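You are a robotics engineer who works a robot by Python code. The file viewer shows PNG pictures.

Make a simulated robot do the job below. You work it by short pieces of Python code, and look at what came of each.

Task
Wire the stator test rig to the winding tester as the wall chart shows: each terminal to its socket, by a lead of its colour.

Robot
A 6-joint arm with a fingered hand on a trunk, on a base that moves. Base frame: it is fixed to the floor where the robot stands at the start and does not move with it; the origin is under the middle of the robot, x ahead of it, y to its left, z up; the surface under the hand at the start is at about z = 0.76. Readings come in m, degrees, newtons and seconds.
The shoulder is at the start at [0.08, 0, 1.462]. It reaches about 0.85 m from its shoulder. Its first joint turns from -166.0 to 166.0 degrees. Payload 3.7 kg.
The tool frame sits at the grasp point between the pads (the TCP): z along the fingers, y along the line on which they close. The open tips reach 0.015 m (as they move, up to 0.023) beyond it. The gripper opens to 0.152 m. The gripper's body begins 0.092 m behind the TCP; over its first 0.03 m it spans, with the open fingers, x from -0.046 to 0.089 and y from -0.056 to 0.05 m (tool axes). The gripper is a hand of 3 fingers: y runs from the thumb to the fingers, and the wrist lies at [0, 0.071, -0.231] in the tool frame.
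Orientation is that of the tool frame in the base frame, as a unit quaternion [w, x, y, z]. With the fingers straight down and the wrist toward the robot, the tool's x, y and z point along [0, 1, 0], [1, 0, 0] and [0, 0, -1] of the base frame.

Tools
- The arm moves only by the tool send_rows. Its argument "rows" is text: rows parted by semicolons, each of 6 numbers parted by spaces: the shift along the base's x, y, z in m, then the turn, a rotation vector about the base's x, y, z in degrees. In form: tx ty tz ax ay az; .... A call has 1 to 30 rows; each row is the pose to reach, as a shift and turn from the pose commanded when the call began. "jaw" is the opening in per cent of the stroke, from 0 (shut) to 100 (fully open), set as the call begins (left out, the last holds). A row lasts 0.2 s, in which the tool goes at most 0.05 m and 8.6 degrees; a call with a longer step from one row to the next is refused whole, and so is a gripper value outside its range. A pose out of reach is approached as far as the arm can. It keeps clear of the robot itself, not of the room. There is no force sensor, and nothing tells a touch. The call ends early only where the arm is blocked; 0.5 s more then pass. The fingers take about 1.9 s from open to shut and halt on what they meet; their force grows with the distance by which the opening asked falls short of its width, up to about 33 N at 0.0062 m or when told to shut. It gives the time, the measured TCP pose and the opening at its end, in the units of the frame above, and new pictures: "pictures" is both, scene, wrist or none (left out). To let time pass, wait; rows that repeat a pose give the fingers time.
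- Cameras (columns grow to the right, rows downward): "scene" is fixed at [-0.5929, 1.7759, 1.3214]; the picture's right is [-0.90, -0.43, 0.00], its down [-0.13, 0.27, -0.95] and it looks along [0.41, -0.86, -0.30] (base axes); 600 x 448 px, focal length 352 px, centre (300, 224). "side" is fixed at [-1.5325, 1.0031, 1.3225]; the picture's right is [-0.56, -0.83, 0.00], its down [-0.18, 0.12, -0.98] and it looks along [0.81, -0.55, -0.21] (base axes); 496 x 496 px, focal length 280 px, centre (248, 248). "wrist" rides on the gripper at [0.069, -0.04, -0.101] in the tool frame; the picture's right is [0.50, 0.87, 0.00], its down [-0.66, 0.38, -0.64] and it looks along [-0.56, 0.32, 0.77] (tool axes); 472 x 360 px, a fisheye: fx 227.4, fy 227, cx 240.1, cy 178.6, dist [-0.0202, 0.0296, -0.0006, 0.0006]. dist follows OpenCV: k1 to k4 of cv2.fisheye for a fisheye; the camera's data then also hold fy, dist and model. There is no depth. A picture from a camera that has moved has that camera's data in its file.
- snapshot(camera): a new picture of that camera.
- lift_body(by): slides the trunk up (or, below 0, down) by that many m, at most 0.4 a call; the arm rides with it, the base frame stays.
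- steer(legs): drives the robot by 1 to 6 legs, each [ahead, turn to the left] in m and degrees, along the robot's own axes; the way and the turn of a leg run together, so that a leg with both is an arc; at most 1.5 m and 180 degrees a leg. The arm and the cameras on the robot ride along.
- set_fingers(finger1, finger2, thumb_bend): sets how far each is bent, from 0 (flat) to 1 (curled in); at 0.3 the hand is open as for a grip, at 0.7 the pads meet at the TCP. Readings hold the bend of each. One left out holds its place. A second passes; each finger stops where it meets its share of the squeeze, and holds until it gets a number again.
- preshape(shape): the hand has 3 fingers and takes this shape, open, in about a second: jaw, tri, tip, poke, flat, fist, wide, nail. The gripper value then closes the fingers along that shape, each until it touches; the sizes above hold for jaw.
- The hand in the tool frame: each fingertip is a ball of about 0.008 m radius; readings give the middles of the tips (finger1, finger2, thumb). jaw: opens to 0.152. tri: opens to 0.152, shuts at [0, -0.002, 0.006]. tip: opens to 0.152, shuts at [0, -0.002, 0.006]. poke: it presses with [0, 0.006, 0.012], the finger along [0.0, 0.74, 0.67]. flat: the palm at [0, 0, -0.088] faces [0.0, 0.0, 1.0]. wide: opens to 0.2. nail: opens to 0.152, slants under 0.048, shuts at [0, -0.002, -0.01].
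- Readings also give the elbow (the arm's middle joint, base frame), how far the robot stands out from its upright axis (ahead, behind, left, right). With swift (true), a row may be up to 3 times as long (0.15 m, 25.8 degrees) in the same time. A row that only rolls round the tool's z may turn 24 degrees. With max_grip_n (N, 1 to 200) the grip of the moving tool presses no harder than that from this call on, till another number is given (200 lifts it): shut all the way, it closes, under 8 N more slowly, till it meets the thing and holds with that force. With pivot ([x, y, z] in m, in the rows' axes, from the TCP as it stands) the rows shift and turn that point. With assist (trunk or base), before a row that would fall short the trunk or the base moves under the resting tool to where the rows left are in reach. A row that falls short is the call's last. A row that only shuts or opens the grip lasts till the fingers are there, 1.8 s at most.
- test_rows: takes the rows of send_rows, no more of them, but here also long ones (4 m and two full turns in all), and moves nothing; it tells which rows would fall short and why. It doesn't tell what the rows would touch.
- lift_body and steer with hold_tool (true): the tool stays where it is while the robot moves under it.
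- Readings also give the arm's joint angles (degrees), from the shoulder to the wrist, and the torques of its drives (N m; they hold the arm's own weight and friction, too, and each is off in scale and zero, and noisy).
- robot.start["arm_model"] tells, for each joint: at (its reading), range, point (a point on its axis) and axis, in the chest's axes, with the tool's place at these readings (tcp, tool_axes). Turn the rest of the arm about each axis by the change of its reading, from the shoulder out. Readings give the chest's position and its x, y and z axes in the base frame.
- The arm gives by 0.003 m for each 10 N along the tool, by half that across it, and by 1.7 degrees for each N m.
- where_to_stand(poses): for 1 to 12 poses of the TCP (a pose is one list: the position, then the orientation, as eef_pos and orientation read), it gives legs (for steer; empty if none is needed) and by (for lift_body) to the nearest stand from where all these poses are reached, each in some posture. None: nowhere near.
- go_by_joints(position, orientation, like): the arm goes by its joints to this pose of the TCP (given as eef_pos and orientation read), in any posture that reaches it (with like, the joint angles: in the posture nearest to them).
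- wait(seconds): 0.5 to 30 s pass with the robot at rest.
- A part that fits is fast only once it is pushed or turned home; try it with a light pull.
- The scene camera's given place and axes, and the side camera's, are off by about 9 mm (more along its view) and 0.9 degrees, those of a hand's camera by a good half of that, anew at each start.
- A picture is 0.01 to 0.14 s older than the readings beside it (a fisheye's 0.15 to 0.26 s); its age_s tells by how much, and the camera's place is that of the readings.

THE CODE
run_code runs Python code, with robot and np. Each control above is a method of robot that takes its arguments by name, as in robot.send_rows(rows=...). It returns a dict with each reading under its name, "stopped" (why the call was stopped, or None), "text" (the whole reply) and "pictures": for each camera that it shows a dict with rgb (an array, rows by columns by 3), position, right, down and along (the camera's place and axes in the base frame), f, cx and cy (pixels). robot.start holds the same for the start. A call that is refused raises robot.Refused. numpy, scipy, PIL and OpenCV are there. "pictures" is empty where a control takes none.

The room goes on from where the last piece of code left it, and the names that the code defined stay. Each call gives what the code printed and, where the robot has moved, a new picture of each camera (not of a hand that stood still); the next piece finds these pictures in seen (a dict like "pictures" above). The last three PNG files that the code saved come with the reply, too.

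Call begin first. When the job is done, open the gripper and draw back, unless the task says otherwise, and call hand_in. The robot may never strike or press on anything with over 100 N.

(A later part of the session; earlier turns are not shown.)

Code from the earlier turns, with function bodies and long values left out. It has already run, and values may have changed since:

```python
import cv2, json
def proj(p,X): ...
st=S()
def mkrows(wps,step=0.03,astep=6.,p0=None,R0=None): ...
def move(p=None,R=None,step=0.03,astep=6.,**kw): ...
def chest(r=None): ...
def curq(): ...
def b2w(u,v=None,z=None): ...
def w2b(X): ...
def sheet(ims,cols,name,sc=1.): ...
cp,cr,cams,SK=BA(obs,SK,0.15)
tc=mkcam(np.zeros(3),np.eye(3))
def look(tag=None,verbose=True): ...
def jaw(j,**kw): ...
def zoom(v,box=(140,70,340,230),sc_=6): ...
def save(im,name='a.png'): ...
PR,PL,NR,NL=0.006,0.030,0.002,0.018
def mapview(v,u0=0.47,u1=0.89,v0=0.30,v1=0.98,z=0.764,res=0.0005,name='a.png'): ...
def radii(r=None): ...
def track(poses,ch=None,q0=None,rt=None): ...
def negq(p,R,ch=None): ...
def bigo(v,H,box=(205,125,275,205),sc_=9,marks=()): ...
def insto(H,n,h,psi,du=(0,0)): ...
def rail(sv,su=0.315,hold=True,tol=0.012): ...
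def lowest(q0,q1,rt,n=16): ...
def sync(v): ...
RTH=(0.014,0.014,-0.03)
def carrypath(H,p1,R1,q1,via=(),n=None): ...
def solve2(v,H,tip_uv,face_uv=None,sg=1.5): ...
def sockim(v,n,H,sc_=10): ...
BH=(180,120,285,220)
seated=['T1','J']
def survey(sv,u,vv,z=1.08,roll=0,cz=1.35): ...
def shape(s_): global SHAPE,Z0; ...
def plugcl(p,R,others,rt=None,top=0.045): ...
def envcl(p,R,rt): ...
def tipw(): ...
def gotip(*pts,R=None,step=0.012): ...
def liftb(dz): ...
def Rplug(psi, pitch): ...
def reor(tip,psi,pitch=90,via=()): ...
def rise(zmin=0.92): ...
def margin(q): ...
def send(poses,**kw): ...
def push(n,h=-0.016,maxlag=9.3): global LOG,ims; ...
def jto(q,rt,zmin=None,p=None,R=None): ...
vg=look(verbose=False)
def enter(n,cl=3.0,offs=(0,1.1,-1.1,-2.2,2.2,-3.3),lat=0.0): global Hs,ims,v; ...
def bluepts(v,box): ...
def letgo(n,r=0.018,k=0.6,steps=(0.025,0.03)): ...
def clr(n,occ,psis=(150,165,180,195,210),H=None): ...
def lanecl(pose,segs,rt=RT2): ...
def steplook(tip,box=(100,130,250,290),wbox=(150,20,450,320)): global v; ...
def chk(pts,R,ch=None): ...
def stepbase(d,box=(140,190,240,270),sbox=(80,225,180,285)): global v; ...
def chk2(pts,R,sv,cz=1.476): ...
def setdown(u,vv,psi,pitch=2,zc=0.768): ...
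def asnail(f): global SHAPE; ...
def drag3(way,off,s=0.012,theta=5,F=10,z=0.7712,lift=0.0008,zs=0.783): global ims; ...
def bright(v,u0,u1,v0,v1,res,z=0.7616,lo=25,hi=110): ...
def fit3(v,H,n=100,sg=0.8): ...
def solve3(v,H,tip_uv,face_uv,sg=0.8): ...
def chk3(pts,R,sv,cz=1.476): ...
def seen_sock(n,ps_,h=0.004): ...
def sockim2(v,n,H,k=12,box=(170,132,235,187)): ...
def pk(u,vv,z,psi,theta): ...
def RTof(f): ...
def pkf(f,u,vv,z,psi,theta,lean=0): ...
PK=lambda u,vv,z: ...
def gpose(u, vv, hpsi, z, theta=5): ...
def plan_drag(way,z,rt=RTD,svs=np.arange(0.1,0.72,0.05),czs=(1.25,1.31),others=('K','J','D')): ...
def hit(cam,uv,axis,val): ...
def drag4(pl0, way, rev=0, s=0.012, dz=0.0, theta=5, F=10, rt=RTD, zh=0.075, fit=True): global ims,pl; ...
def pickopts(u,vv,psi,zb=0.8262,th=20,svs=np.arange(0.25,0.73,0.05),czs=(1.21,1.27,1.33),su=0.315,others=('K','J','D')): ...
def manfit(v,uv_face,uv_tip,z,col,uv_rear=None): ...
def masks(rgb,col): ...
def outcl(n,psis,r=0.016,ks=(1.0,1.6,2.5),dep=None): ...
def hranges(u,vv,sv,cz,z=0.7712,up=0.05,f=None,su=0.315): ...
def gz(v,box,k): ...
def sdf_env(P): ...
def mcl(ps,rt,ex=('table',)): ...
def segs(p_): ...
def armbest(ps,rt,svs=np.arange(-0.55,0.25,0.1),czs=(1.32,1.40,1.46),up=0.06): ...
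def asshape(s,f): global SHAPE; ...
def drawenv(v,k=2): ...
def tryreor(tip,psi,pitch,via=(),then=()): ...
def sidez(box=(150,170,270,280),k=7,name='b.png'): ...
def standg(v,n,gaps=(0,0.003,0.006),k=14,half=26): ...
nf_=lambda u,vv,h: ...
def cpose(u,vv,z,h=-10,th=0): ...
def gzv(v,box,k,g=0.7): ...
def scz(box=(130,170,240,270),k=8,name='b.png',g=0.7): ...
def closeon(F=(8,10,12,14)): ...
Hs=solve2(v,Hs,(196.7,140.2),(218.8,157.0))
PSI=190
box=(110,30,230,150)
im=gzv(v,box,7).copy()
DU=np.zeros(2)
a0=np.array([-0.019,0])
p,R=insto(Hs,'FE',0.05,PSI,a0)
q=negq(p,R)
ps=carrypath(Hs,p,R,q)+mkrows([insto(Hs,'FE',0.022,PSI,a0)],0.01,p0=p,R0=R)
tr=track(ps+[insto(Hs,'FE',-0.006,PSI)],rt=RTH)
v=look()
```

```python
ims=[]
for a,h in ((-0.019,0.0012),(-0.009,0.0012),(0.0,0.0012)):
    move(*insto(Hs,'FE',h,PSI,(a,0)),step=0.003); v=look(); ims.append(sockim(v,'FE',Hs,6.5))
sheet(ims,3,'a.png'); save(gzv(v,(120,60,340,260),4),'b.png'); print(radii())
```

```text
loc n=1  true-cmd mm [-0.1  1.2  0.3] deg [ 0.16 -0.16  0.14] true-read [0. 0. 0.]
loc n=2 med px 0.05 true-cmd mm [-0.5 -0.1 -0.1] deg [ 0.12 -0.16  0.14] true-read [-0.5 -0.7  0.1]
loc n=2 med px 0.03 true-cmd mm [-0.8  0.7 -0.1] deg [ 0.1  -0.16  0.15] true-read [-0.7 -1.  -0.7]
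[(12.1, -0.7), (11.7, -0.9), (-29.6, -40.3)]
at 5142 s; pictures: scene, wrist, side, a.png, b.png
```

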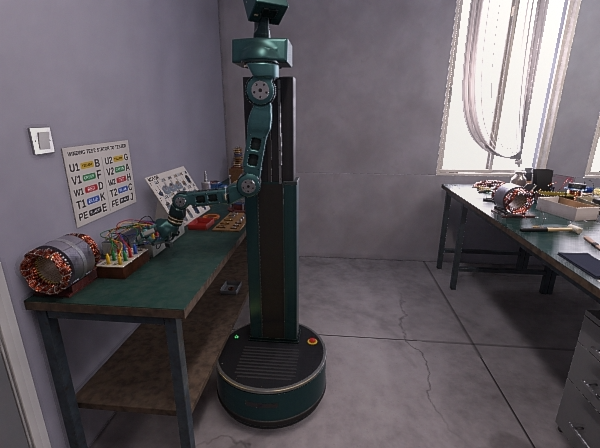

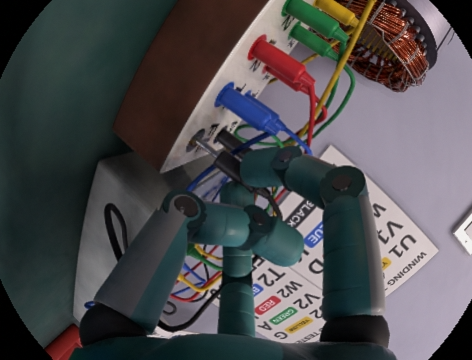

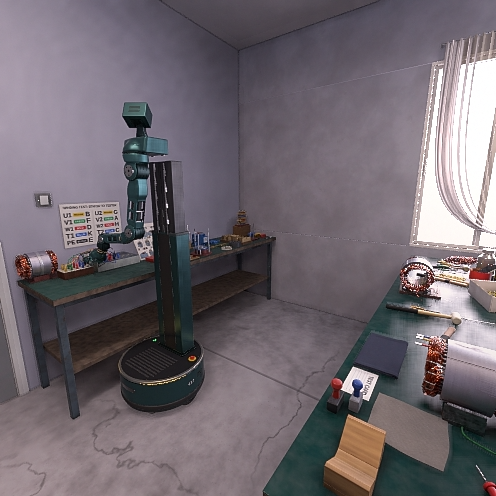

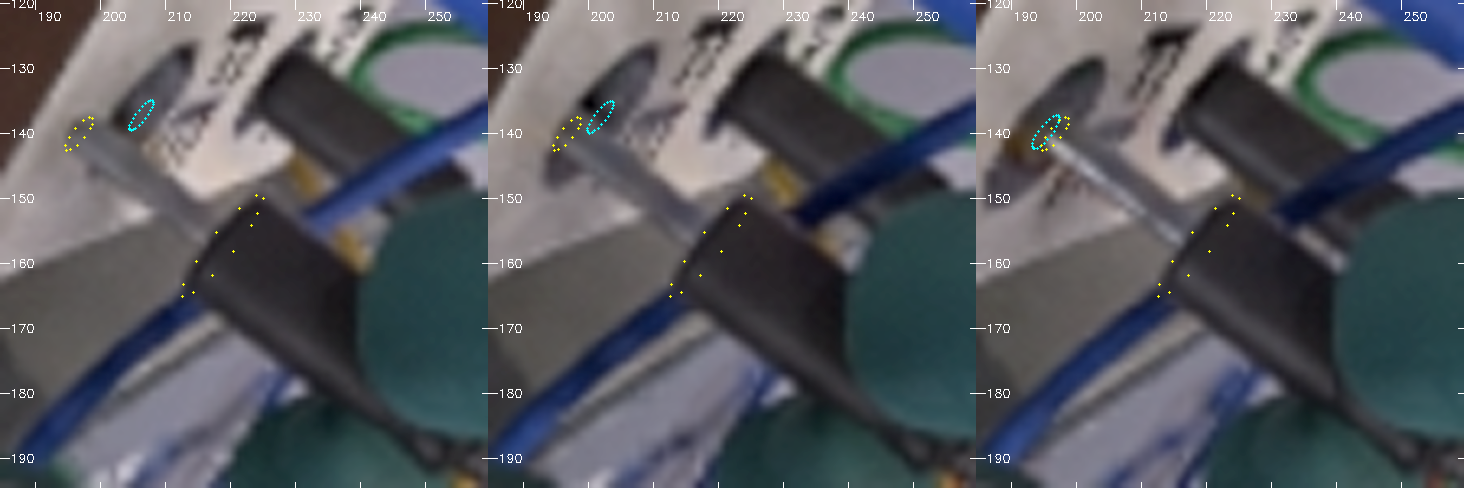

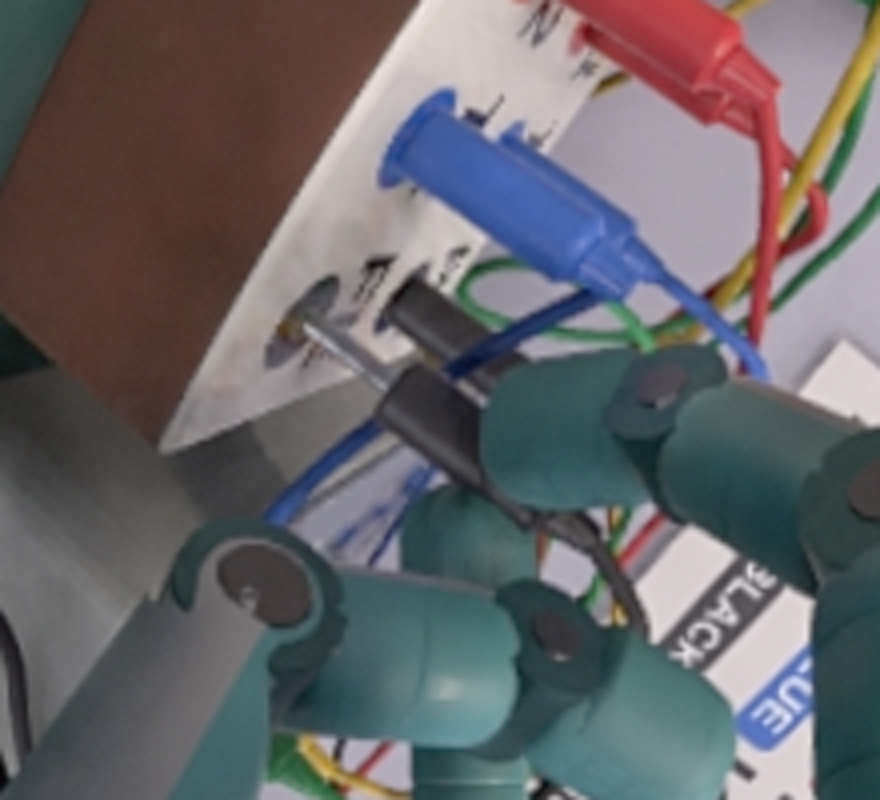

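```python
def probe_low(n,offs,lat=0.0,h=-0.0042,lim=1.7,hl=0.0005):
    global DU
    r_=w2b(st.R@(Hs['tip']-tc['position']))[:2]; r_=r_/np.linalg.norm(r_); l_=np.array([-r_[1],r_[0]])
    for o in offs:
        z=(st.p+st.R@Hs['tip']-SK[n])[2]
        if z<hl-0.0002: move(st.p+[0,0,hl-z],step=0.003)
        du=(r_*o+l_*lat)/1000; move(*insto(Hs,n,hl,PSI,du),step=0.003)
        move(*insto(Hs,n,h,PSI,du),step=0.002); v=look(verbose=False); e=w2b(v['p']-v['cp'])*1000
        print('off',o,e.round(1),v['nf'],st.r['joint torques'][1]); ims.append(sockim(v,n,Hs,5))
        if e[2]<lim: DU=du; return v
    DU=None; return v
ims=[]; v=probe_low('FE',(2.2,3.3,1.1)); print(DU); sheet(ims,3,'a.png')
```

```text
off 2.2 [0.8 0.4 0.3] 1 7.29
[ 0.00204604 -0.00080852]
at 5144 s; pictures: scene, wrist, side, a.png
```

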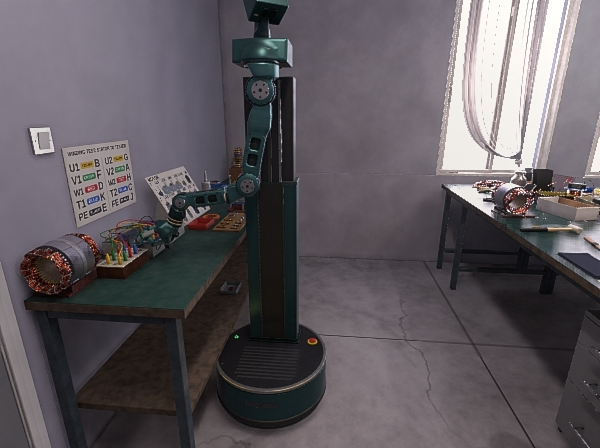

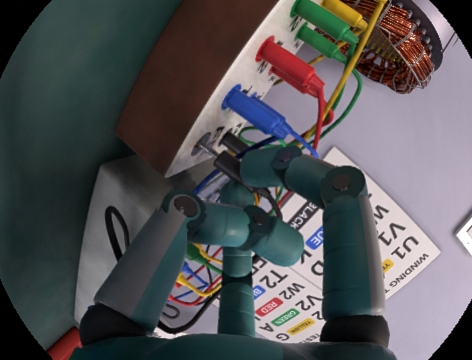

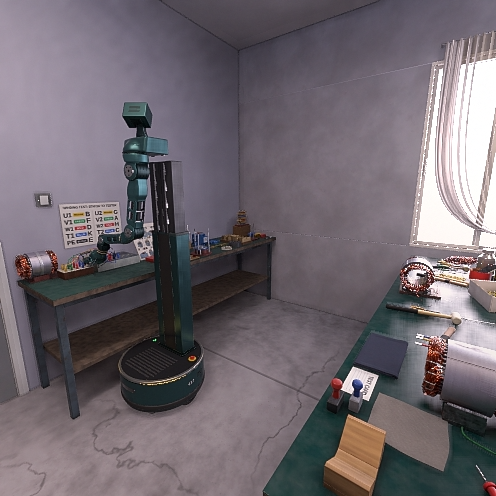

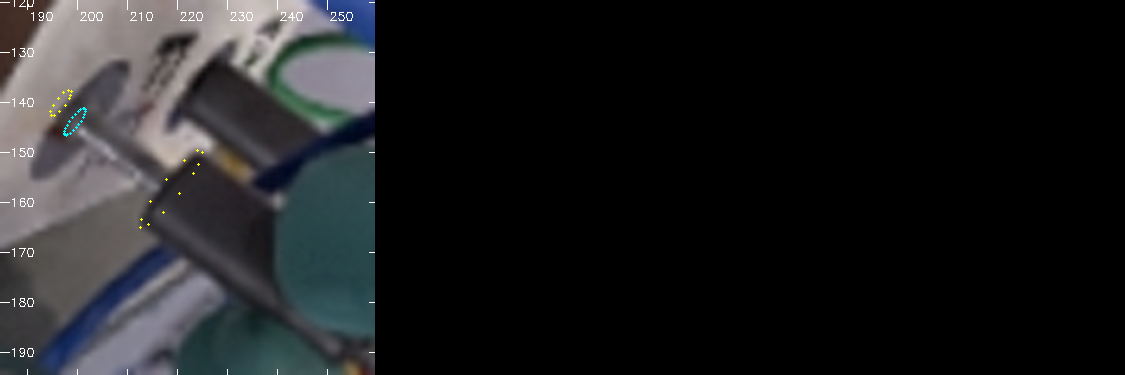

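```python
ok=enter('FE',cl=3,offs=()); print(ok); clr('FE',seated,(187,190,193))
```

```text
absorbed [-13.2  -0.1  26.4  66.2   0.8]
-0.008 [-0.7  1.7  1.3] 0 [5.29, -1.21, 3.64] [(12.1, -0.7), (11.7, -0.9), (-29.3, -39.0)]
-0.012 [1.3 0.  1.6] 0 [6.28, -0.35, 4.16] [(12.1, -0.7), (11.7, -0.9), (-28.6, -39.5)]
[-13.2  -0.1  26.4  66.2   0.8] {'rig': 12, 'tester': 20}
True
FE 187 {'T2': np.float64(7.5)} {'rig': 12, 'tester': 21}
FE 190 {'T2': np.float64(9.2)} {'rig': 12, 'tester': 20}
FE 193 {'T2': np.float64(10.5)} {'rig': 12, 'tester': 20}
at 5148 s; pictures: scene, wrist, side, a.png
```

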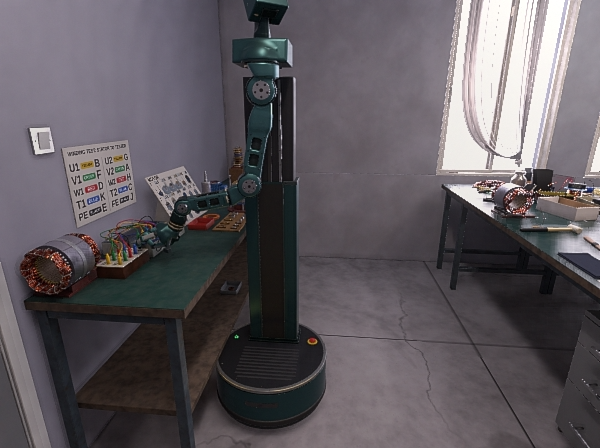

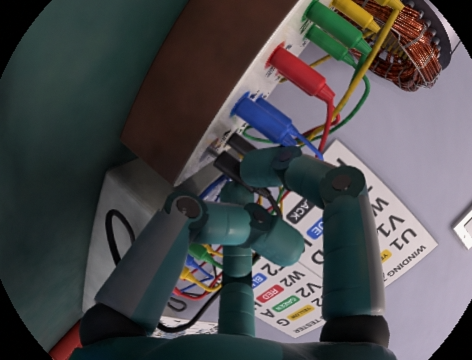

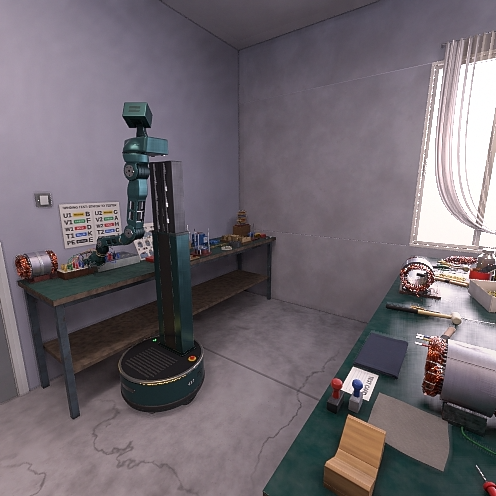

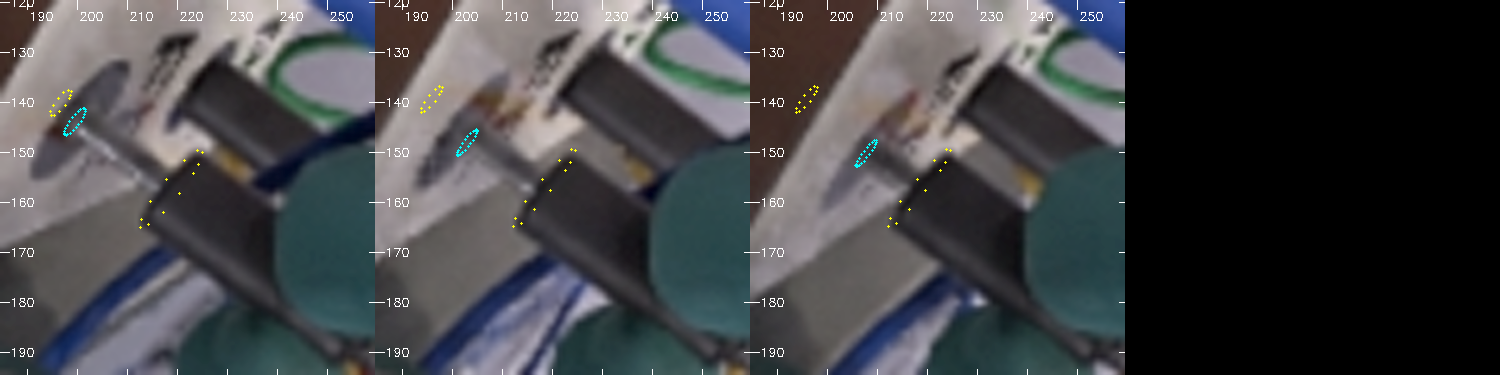

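```python
ok=push('FE',h=-0.015); v=look(); save(standg(v,'FE'),'b.png'); outcl('FE',(PSI,),r=0.018,ks=(0.5,0.8))
```

```text
-0.0150 lag [0.4 0.7 3.9] depth -11.1 nf 0 tq 4.9 [(12.1, -0.7), (11.7, -0.9)]
-0.0170 lag [0.5 0.9 4.8] depth -12.2 nf 0 tq 4.4 [(12.1, -0.7), (11.7, -0.9)]
-0.0190 lag [1.1 0.8 5.5] depth -13.5 nf 0 tq 3.8 [(12.1, -0.7), (11.7, -0.9)]
-0.0210 lag [1.6 0.2 6.8] depth -14.2 nf 0 tq 3.4 [(12.1, -0.7), (11.7, -0.9)]
-0.0230 lag [1.  0.1 5.7] depth -17.3 nf 0 tq 3.5 [(12.1, -0.7), (11.7, -0.9)]
-0.0245 lag [0.3 0.6 4.5] depth -20.0 nf 0 tq 3.8 [(12.1, -0.7), (11.7, -0.9)]
-0.0260 lag [0.5 0.5 5.7] depth -20.3 nf 0 tq 2.5 [(12.1, -0.7), (11.7, -0.9)]
click, bottomed
loc n=0  true-cmd mm [0.5 0.5 5.7] deg [ 0.41 -0.78  0.5 ] true-read [0. 0. 0.]
190 0.5 {'T2': 6.6}
190 0.8 {'T2': 6.6}
at 5156 s; pictures: scene, wrist, side, a.png, b.png
```

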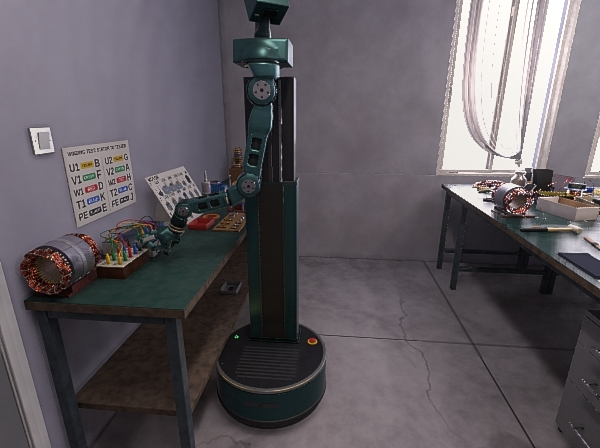

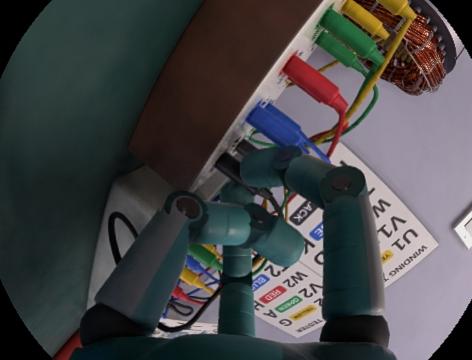

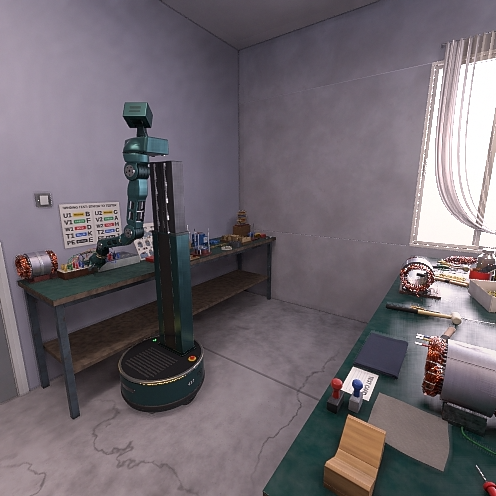

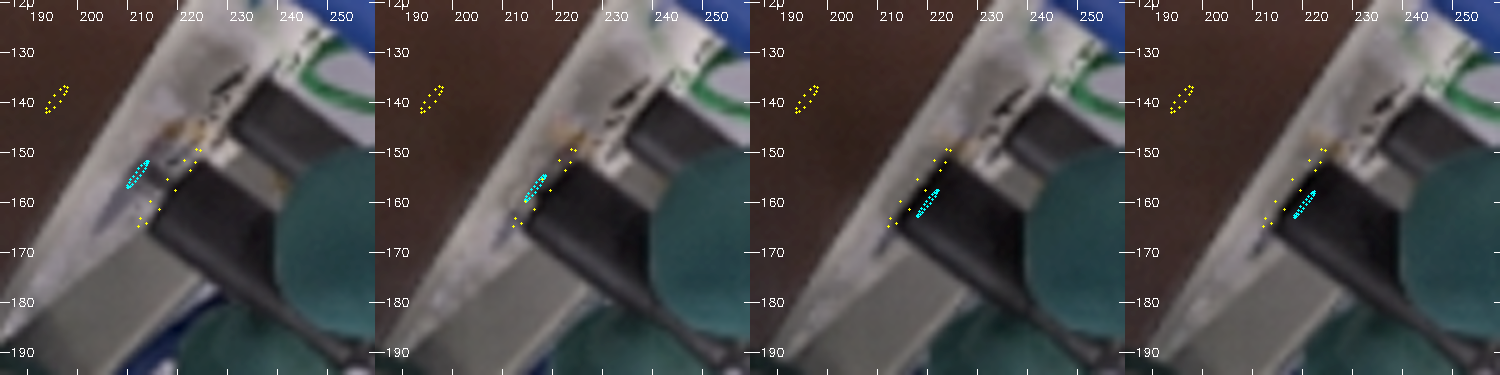

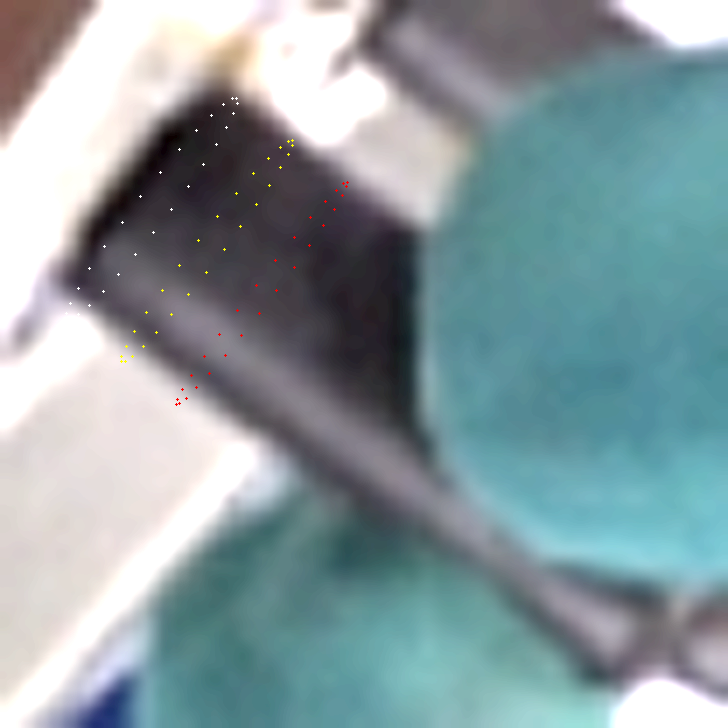

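```python
letgo('FE',r=0.018,k=0.5,steps=(0.02,0.025)); v=look(); save(standg(v,'FE'),'a.png'); print(w2b(st.p)); scz((110,200,230,290),7,'c.png')
```

```text
loc n=0  true-cmd mm [-0.5  0.3  0.3] deg [ 0.28 -0.02  0.34] true-read [0. 0. 0.]
[0.74348512 0.62958505 0.83582564]
at 5164 s; pictures: scene, wrist, side, b.png, a.png, c.png
```

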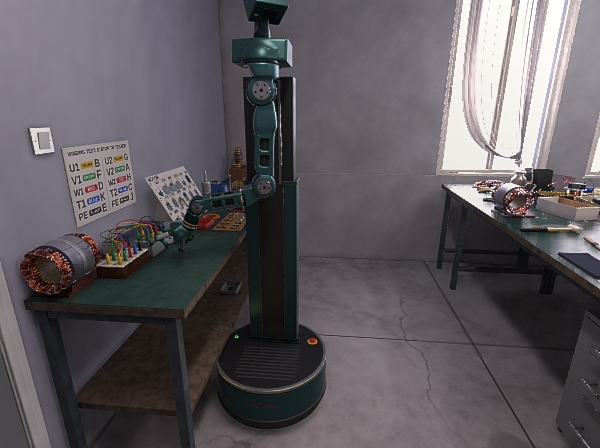

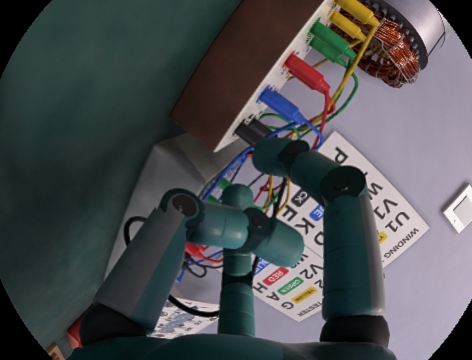

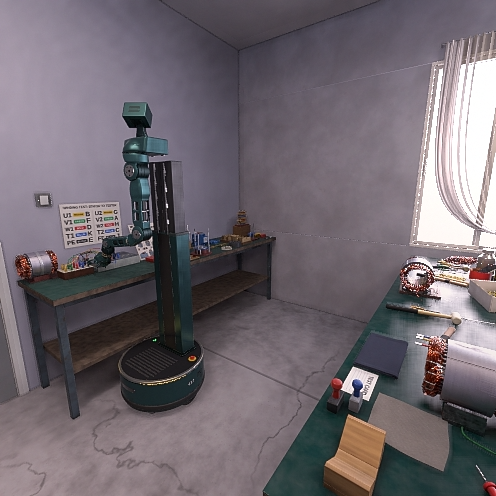

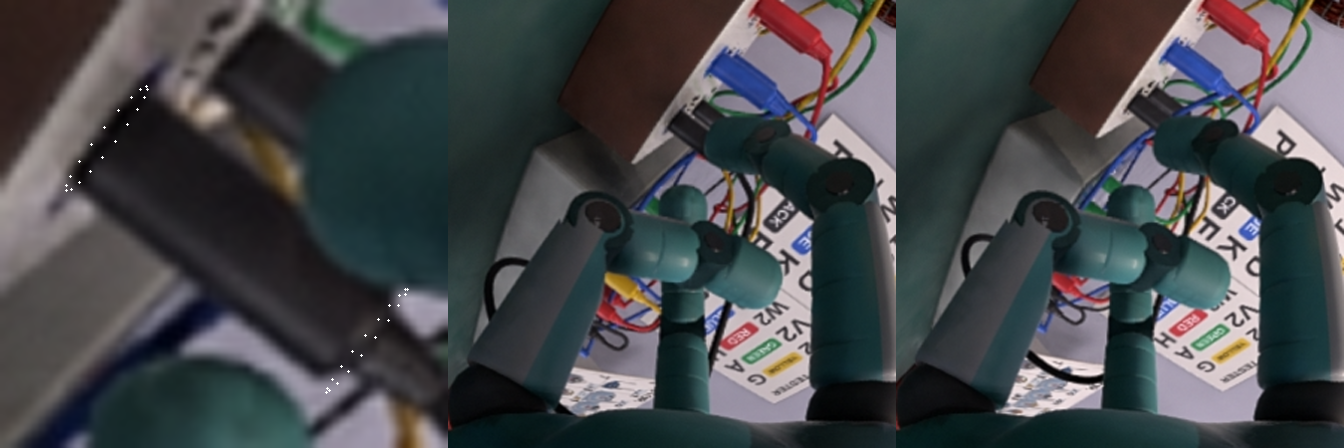

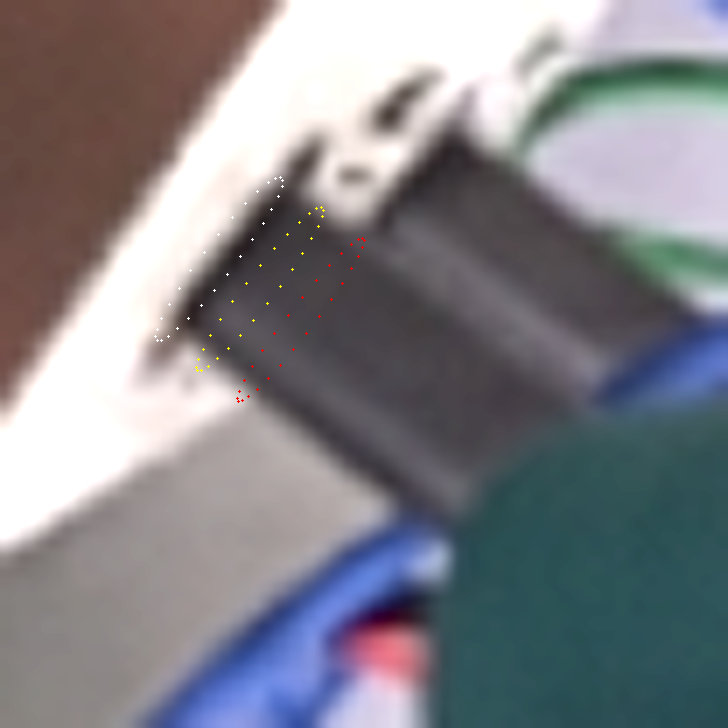

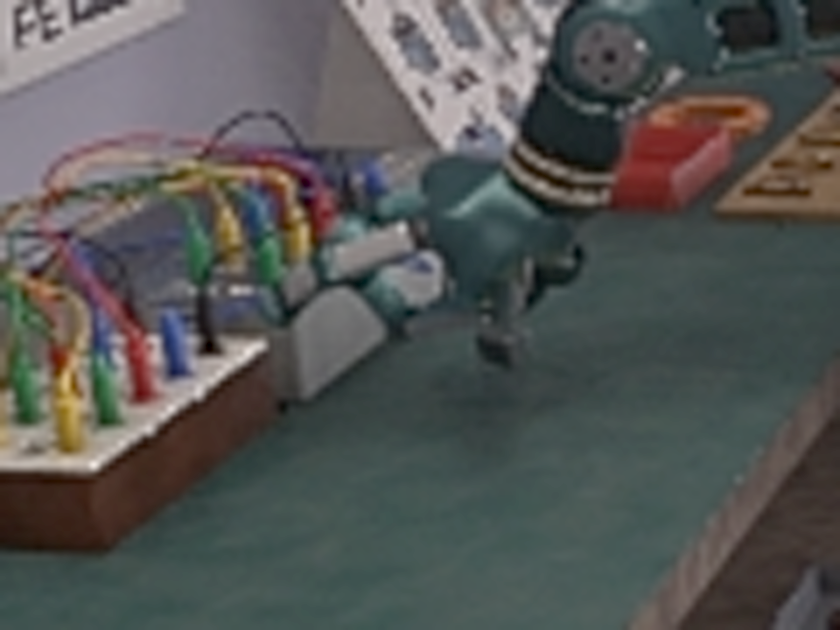

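```python
ims=[]
for d in ((-0.02,0.03,0),(-0.02,0.035,0.003)):
    move(st.p+b2w(list(d)),step=0.006); v=look(verbose=False); ims.append(gzv(v,(60,60,400,360),2))
sheet(ims,2,'a.png'); scz((100,200,230,300),7,'b.png'); print(w2b(st.p))
```

```text
[0.70348512 0.69458505 0.83882564]
at 5169 s; pictures: scene, wrist, side, a.png, b.png
```

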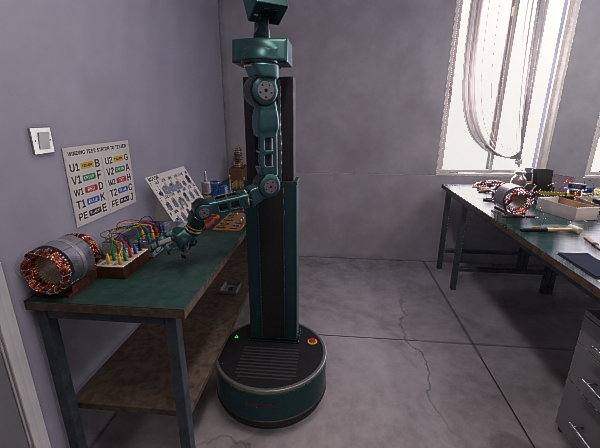

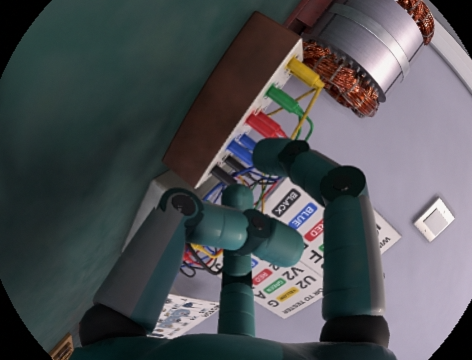

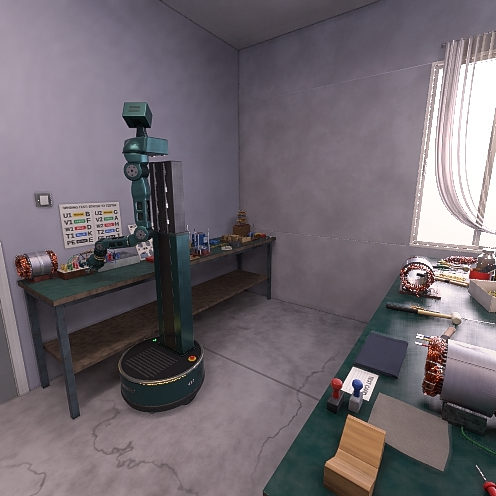

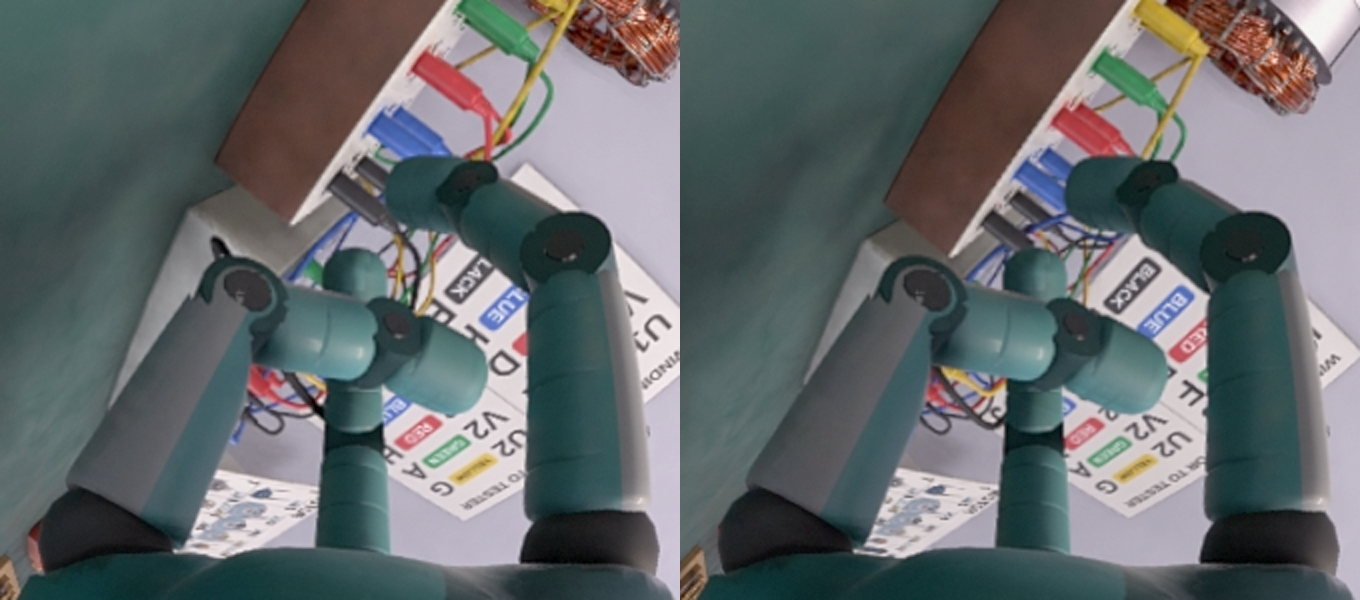

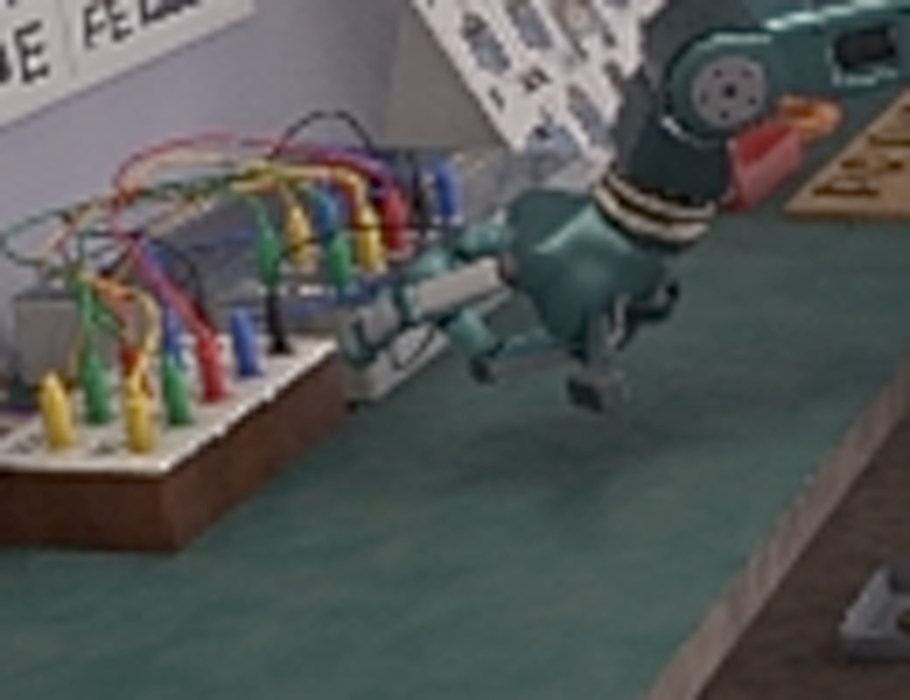

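```python
move(st.p+b2w([-0.02,0.02,0.04]),step=0.008); rise(1.0); shape('jaw'); jaw(100); vo=survey(0.541,0.82,0.62,1.17,0,1.408)
mapview(vo,0.66,1.0,0.38,0.84,z=0.86,res=0.0004,name='a.png'); save(gzv(vo,(110,0,380,180),4.5,0.85),'b.png'); print(seated,len(set(seated)))
```

```text
loc n=11 med px 0.05 true-cmd mm [-0.6  1.4 -0.1] deg [ 0.07 -0.39 -0.44] true-read [0.  0.4 0.1]
['T1', 'J', 'PE', 'B', 'U1', 'K', 'W1', 'D', 'V1', 'E', 'C', 'T2', 'A', 'V2', 'F', 'H', 'W2', 'G', 'U2', 'FE'] 20
at 5184 s; pictures: scene, wrist, side, a.png, b.png
```

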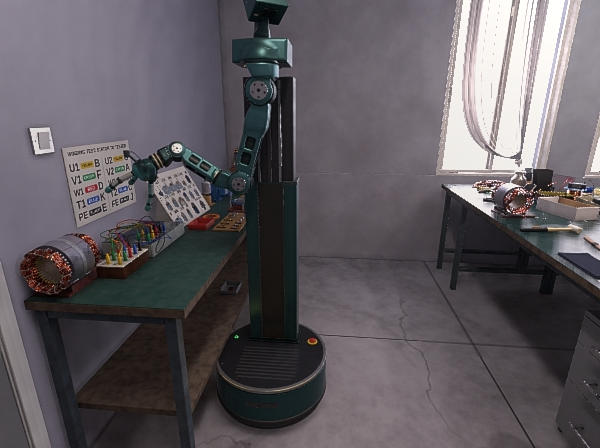

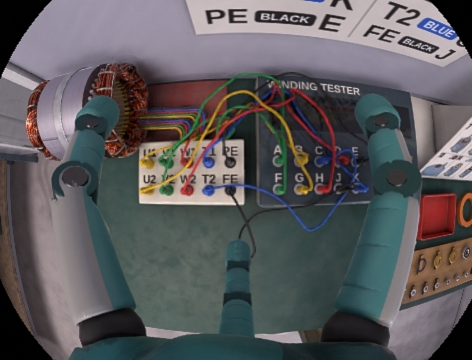

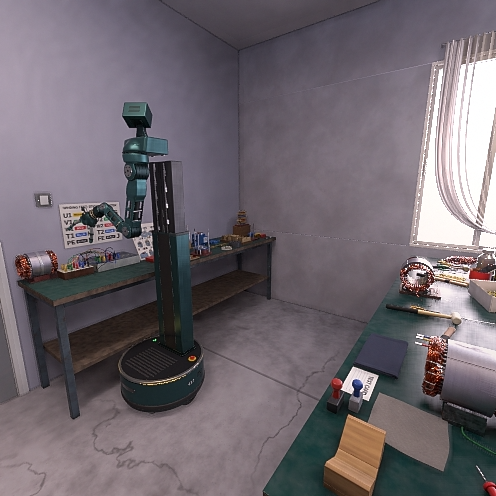

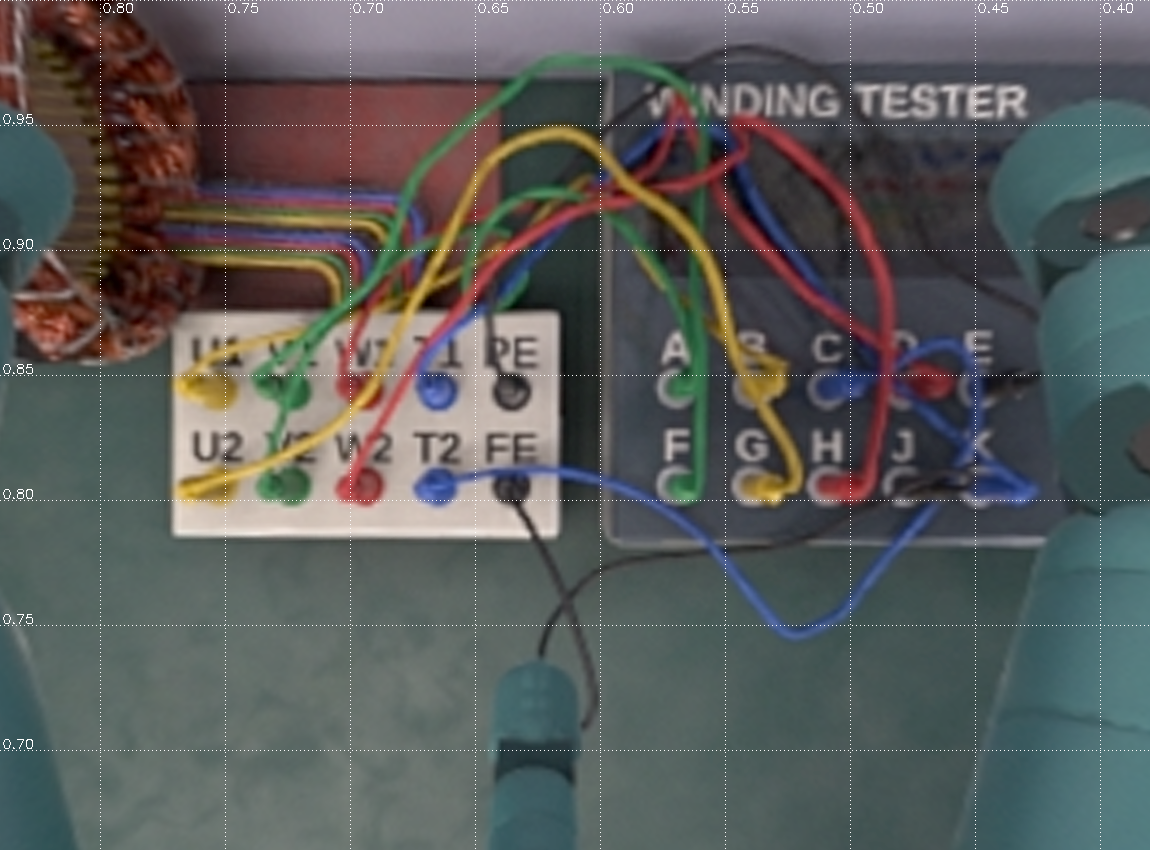

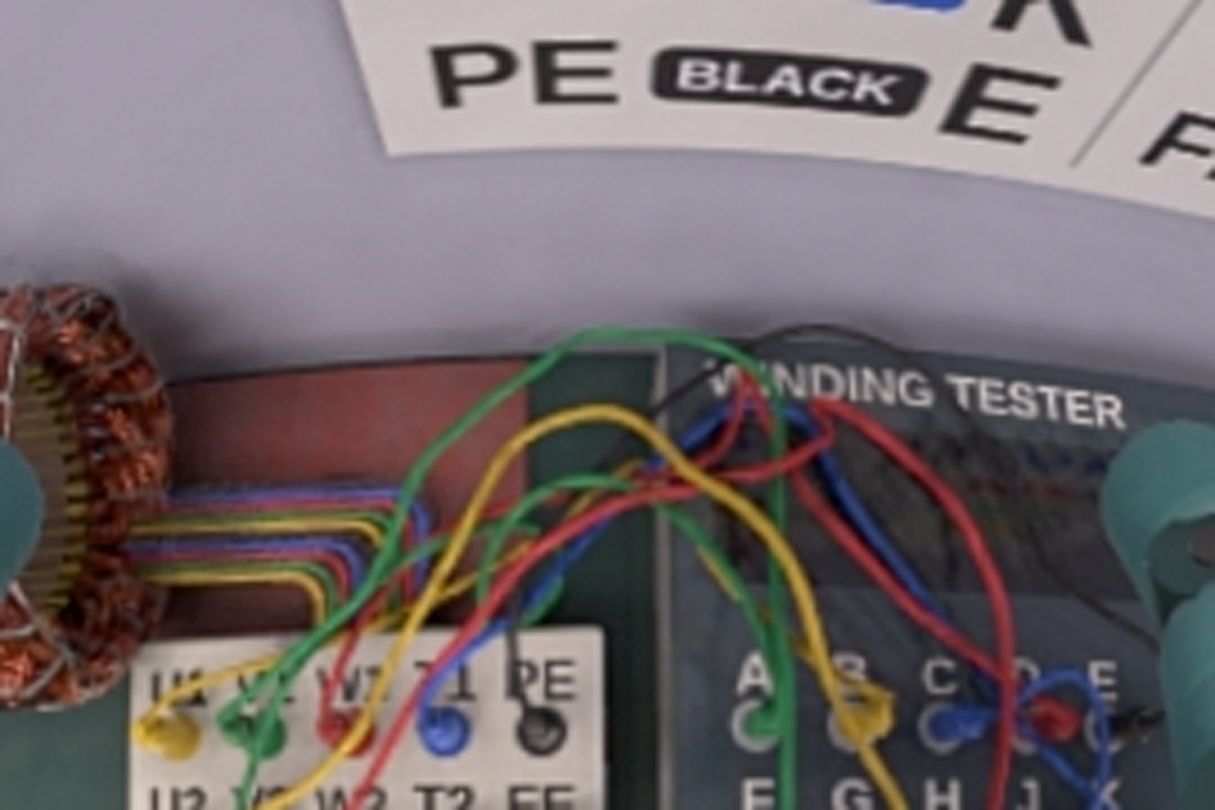

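```python
shape('nail'); jaw(0,max_grip_n=5)
def vpose_(t,psi):
    R=Rplug(psi,90); return b2w(*t)-R@Hs['tip'],R
VS=[]
p,R=vpose_((0.775,0.76,0.935),200); q=negq(p,R); print(q.round(),margin(q),lowest(curq(),q,(0.01,)*3).round(3))
jto(q,(0.01,)*3,p=p,R=R)
for t,ps_ in (((0.775,0.76,0.93),200),((0.775,0.71,0.93),200),((0.775,0.66,0.93),200),((0.775,0.57,0.935),200),((0.775,0.52,0.935),200),((0.775,0.47,0.935),200),((0.775,0.42,0.935),200)):
    ps=mkrows([vpose_(t,ps_)],0.012,3); tr=track(ps,rt=(0.01,)*3); assert tr and tr['margin']>2 and min(x[0] for x in tr['cl'].values())>0.03,tr
    send(ps); st.r=robot.wait(seconds=0.5); v=look(); VS.append(v)
sheet([zoom(x,(40,0,280,200),1.5) for x in VS],4,'a.png')
```

```text
[ 60.   5.   0. 105.  -6. -84.  11.] 30.639326452283356 [1.021 1.014 1.008 1.004 1.002 1.001 1.001 0.999 0.989 0.98  0.971 0.962
 0.953 0.945 0.937 0.929 0.922]
loc n=4 med px 0.03 true-cmd mm [-0.6  0.4  1.4] deg [-0.14 -0.09  0.04] true-read [-0.2 -0.   0.2]
loc n=4 med px 0.06 true-cmd mm [-0.4 -0.5  0.9] deg [-0.16 -0.08  0.01] true-read [-1.3  0.2  0.7]
loc n=5 med px 0.03 true-cmd mm [ 0.5 -0.4  0.6] deg [-0.15 -0.1   0.  ] true-read [-0.8 -0.5  1.1]
loc n=1  true-cmd mm [-0.6 -0.9  1. ] deg [-0.14 -0.17 -0.04] true-read [0. 0. 0.]
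loc n=1  true-cmd mm [ 0.3 -0.4  0.1] deg [-0.14 -0.17 -0.04] true-read [0. 0. 0.]
loc n=0  true-cmd mm [ 1.2 -0.5  0.1] deg [-0.05 -0.17 -0.17] true-read [0. 0. 0.]
loc n=0  true-cmd mm [ 0.  -0.6  2.1] deg [-0.05 -0.17 -0.17] true-read [0. 0. 0.]
at 5213 s; pictures: scene, wrist, side, a.png
```

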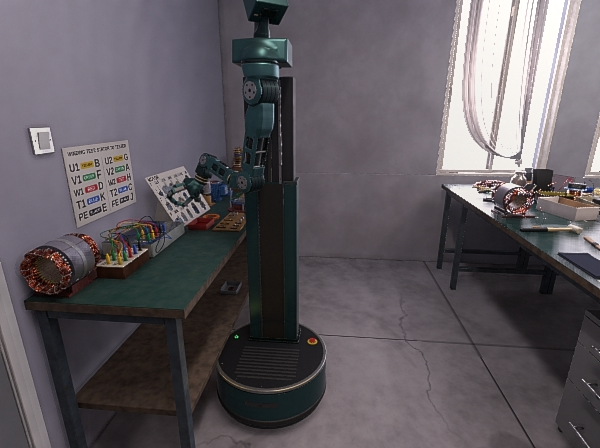

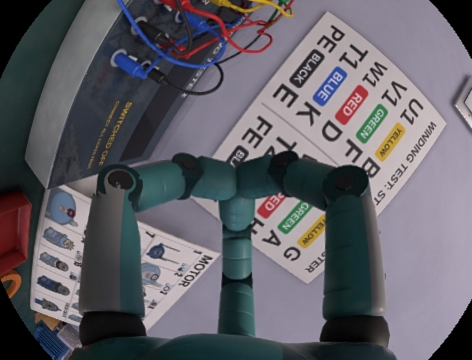

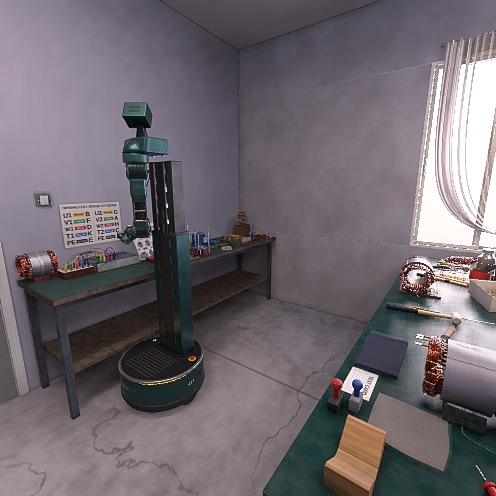

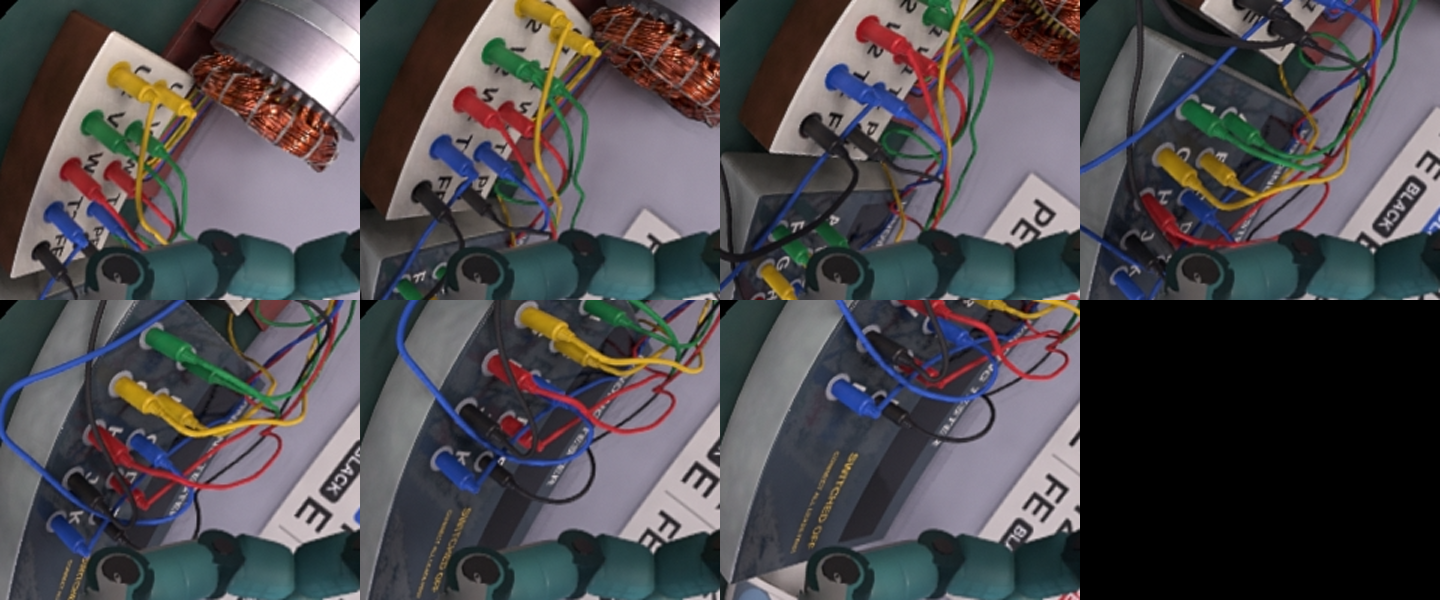

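```python
def st2(v,n,k=6.5,half=23):
    c=proj(v['cam'],SK[n]+[0,0,0.016]); box=(int(c[0])-half,int(c[1])-half,int(c[0])+half,int(c[1])+half); im=zoom(v,box,k).astype(np.float32)
    im=(255*np.clip(im/max(np.percentile(im,97),1),0,1)**0.75).astype(np.uint8).copy(); a=np.linspace(0,2*np.pi,18)
    for h in (0,PL):
        for uv in proj(v['cam'],SK[n]+np.c_[PR*np.cos(a),PR*np.sin(a),h+0*a]): cv2.circle(im,tuple(int(round(t)) for t in (uv-box[:2]+0.5)*k-0.5),1,(0,255,255),-1)
    cv2.putText(im,n,(5,im.shape[0]-8),0,0.8,(255,255,255),2); return cv2.resize(im,(300,300))
rigv=dict(U2=0,V2=0,W2=1,T2=1,FE=1,U1=0,V1=0,W1=0,T1=1,PE=1)
tv=dict(F=3,G=4,H=5,J=5,K=6,A=3,B=3,C=4,D=5,E=5)
sheet([st2(VS[i],n) for n,i in rigv.items()],5,'a.png'); sheet([st2(VS[i],n) for n,i in tv.items()],5,'b.png')
```

```text
at 5213 s; pictures: a.png, b.png
```

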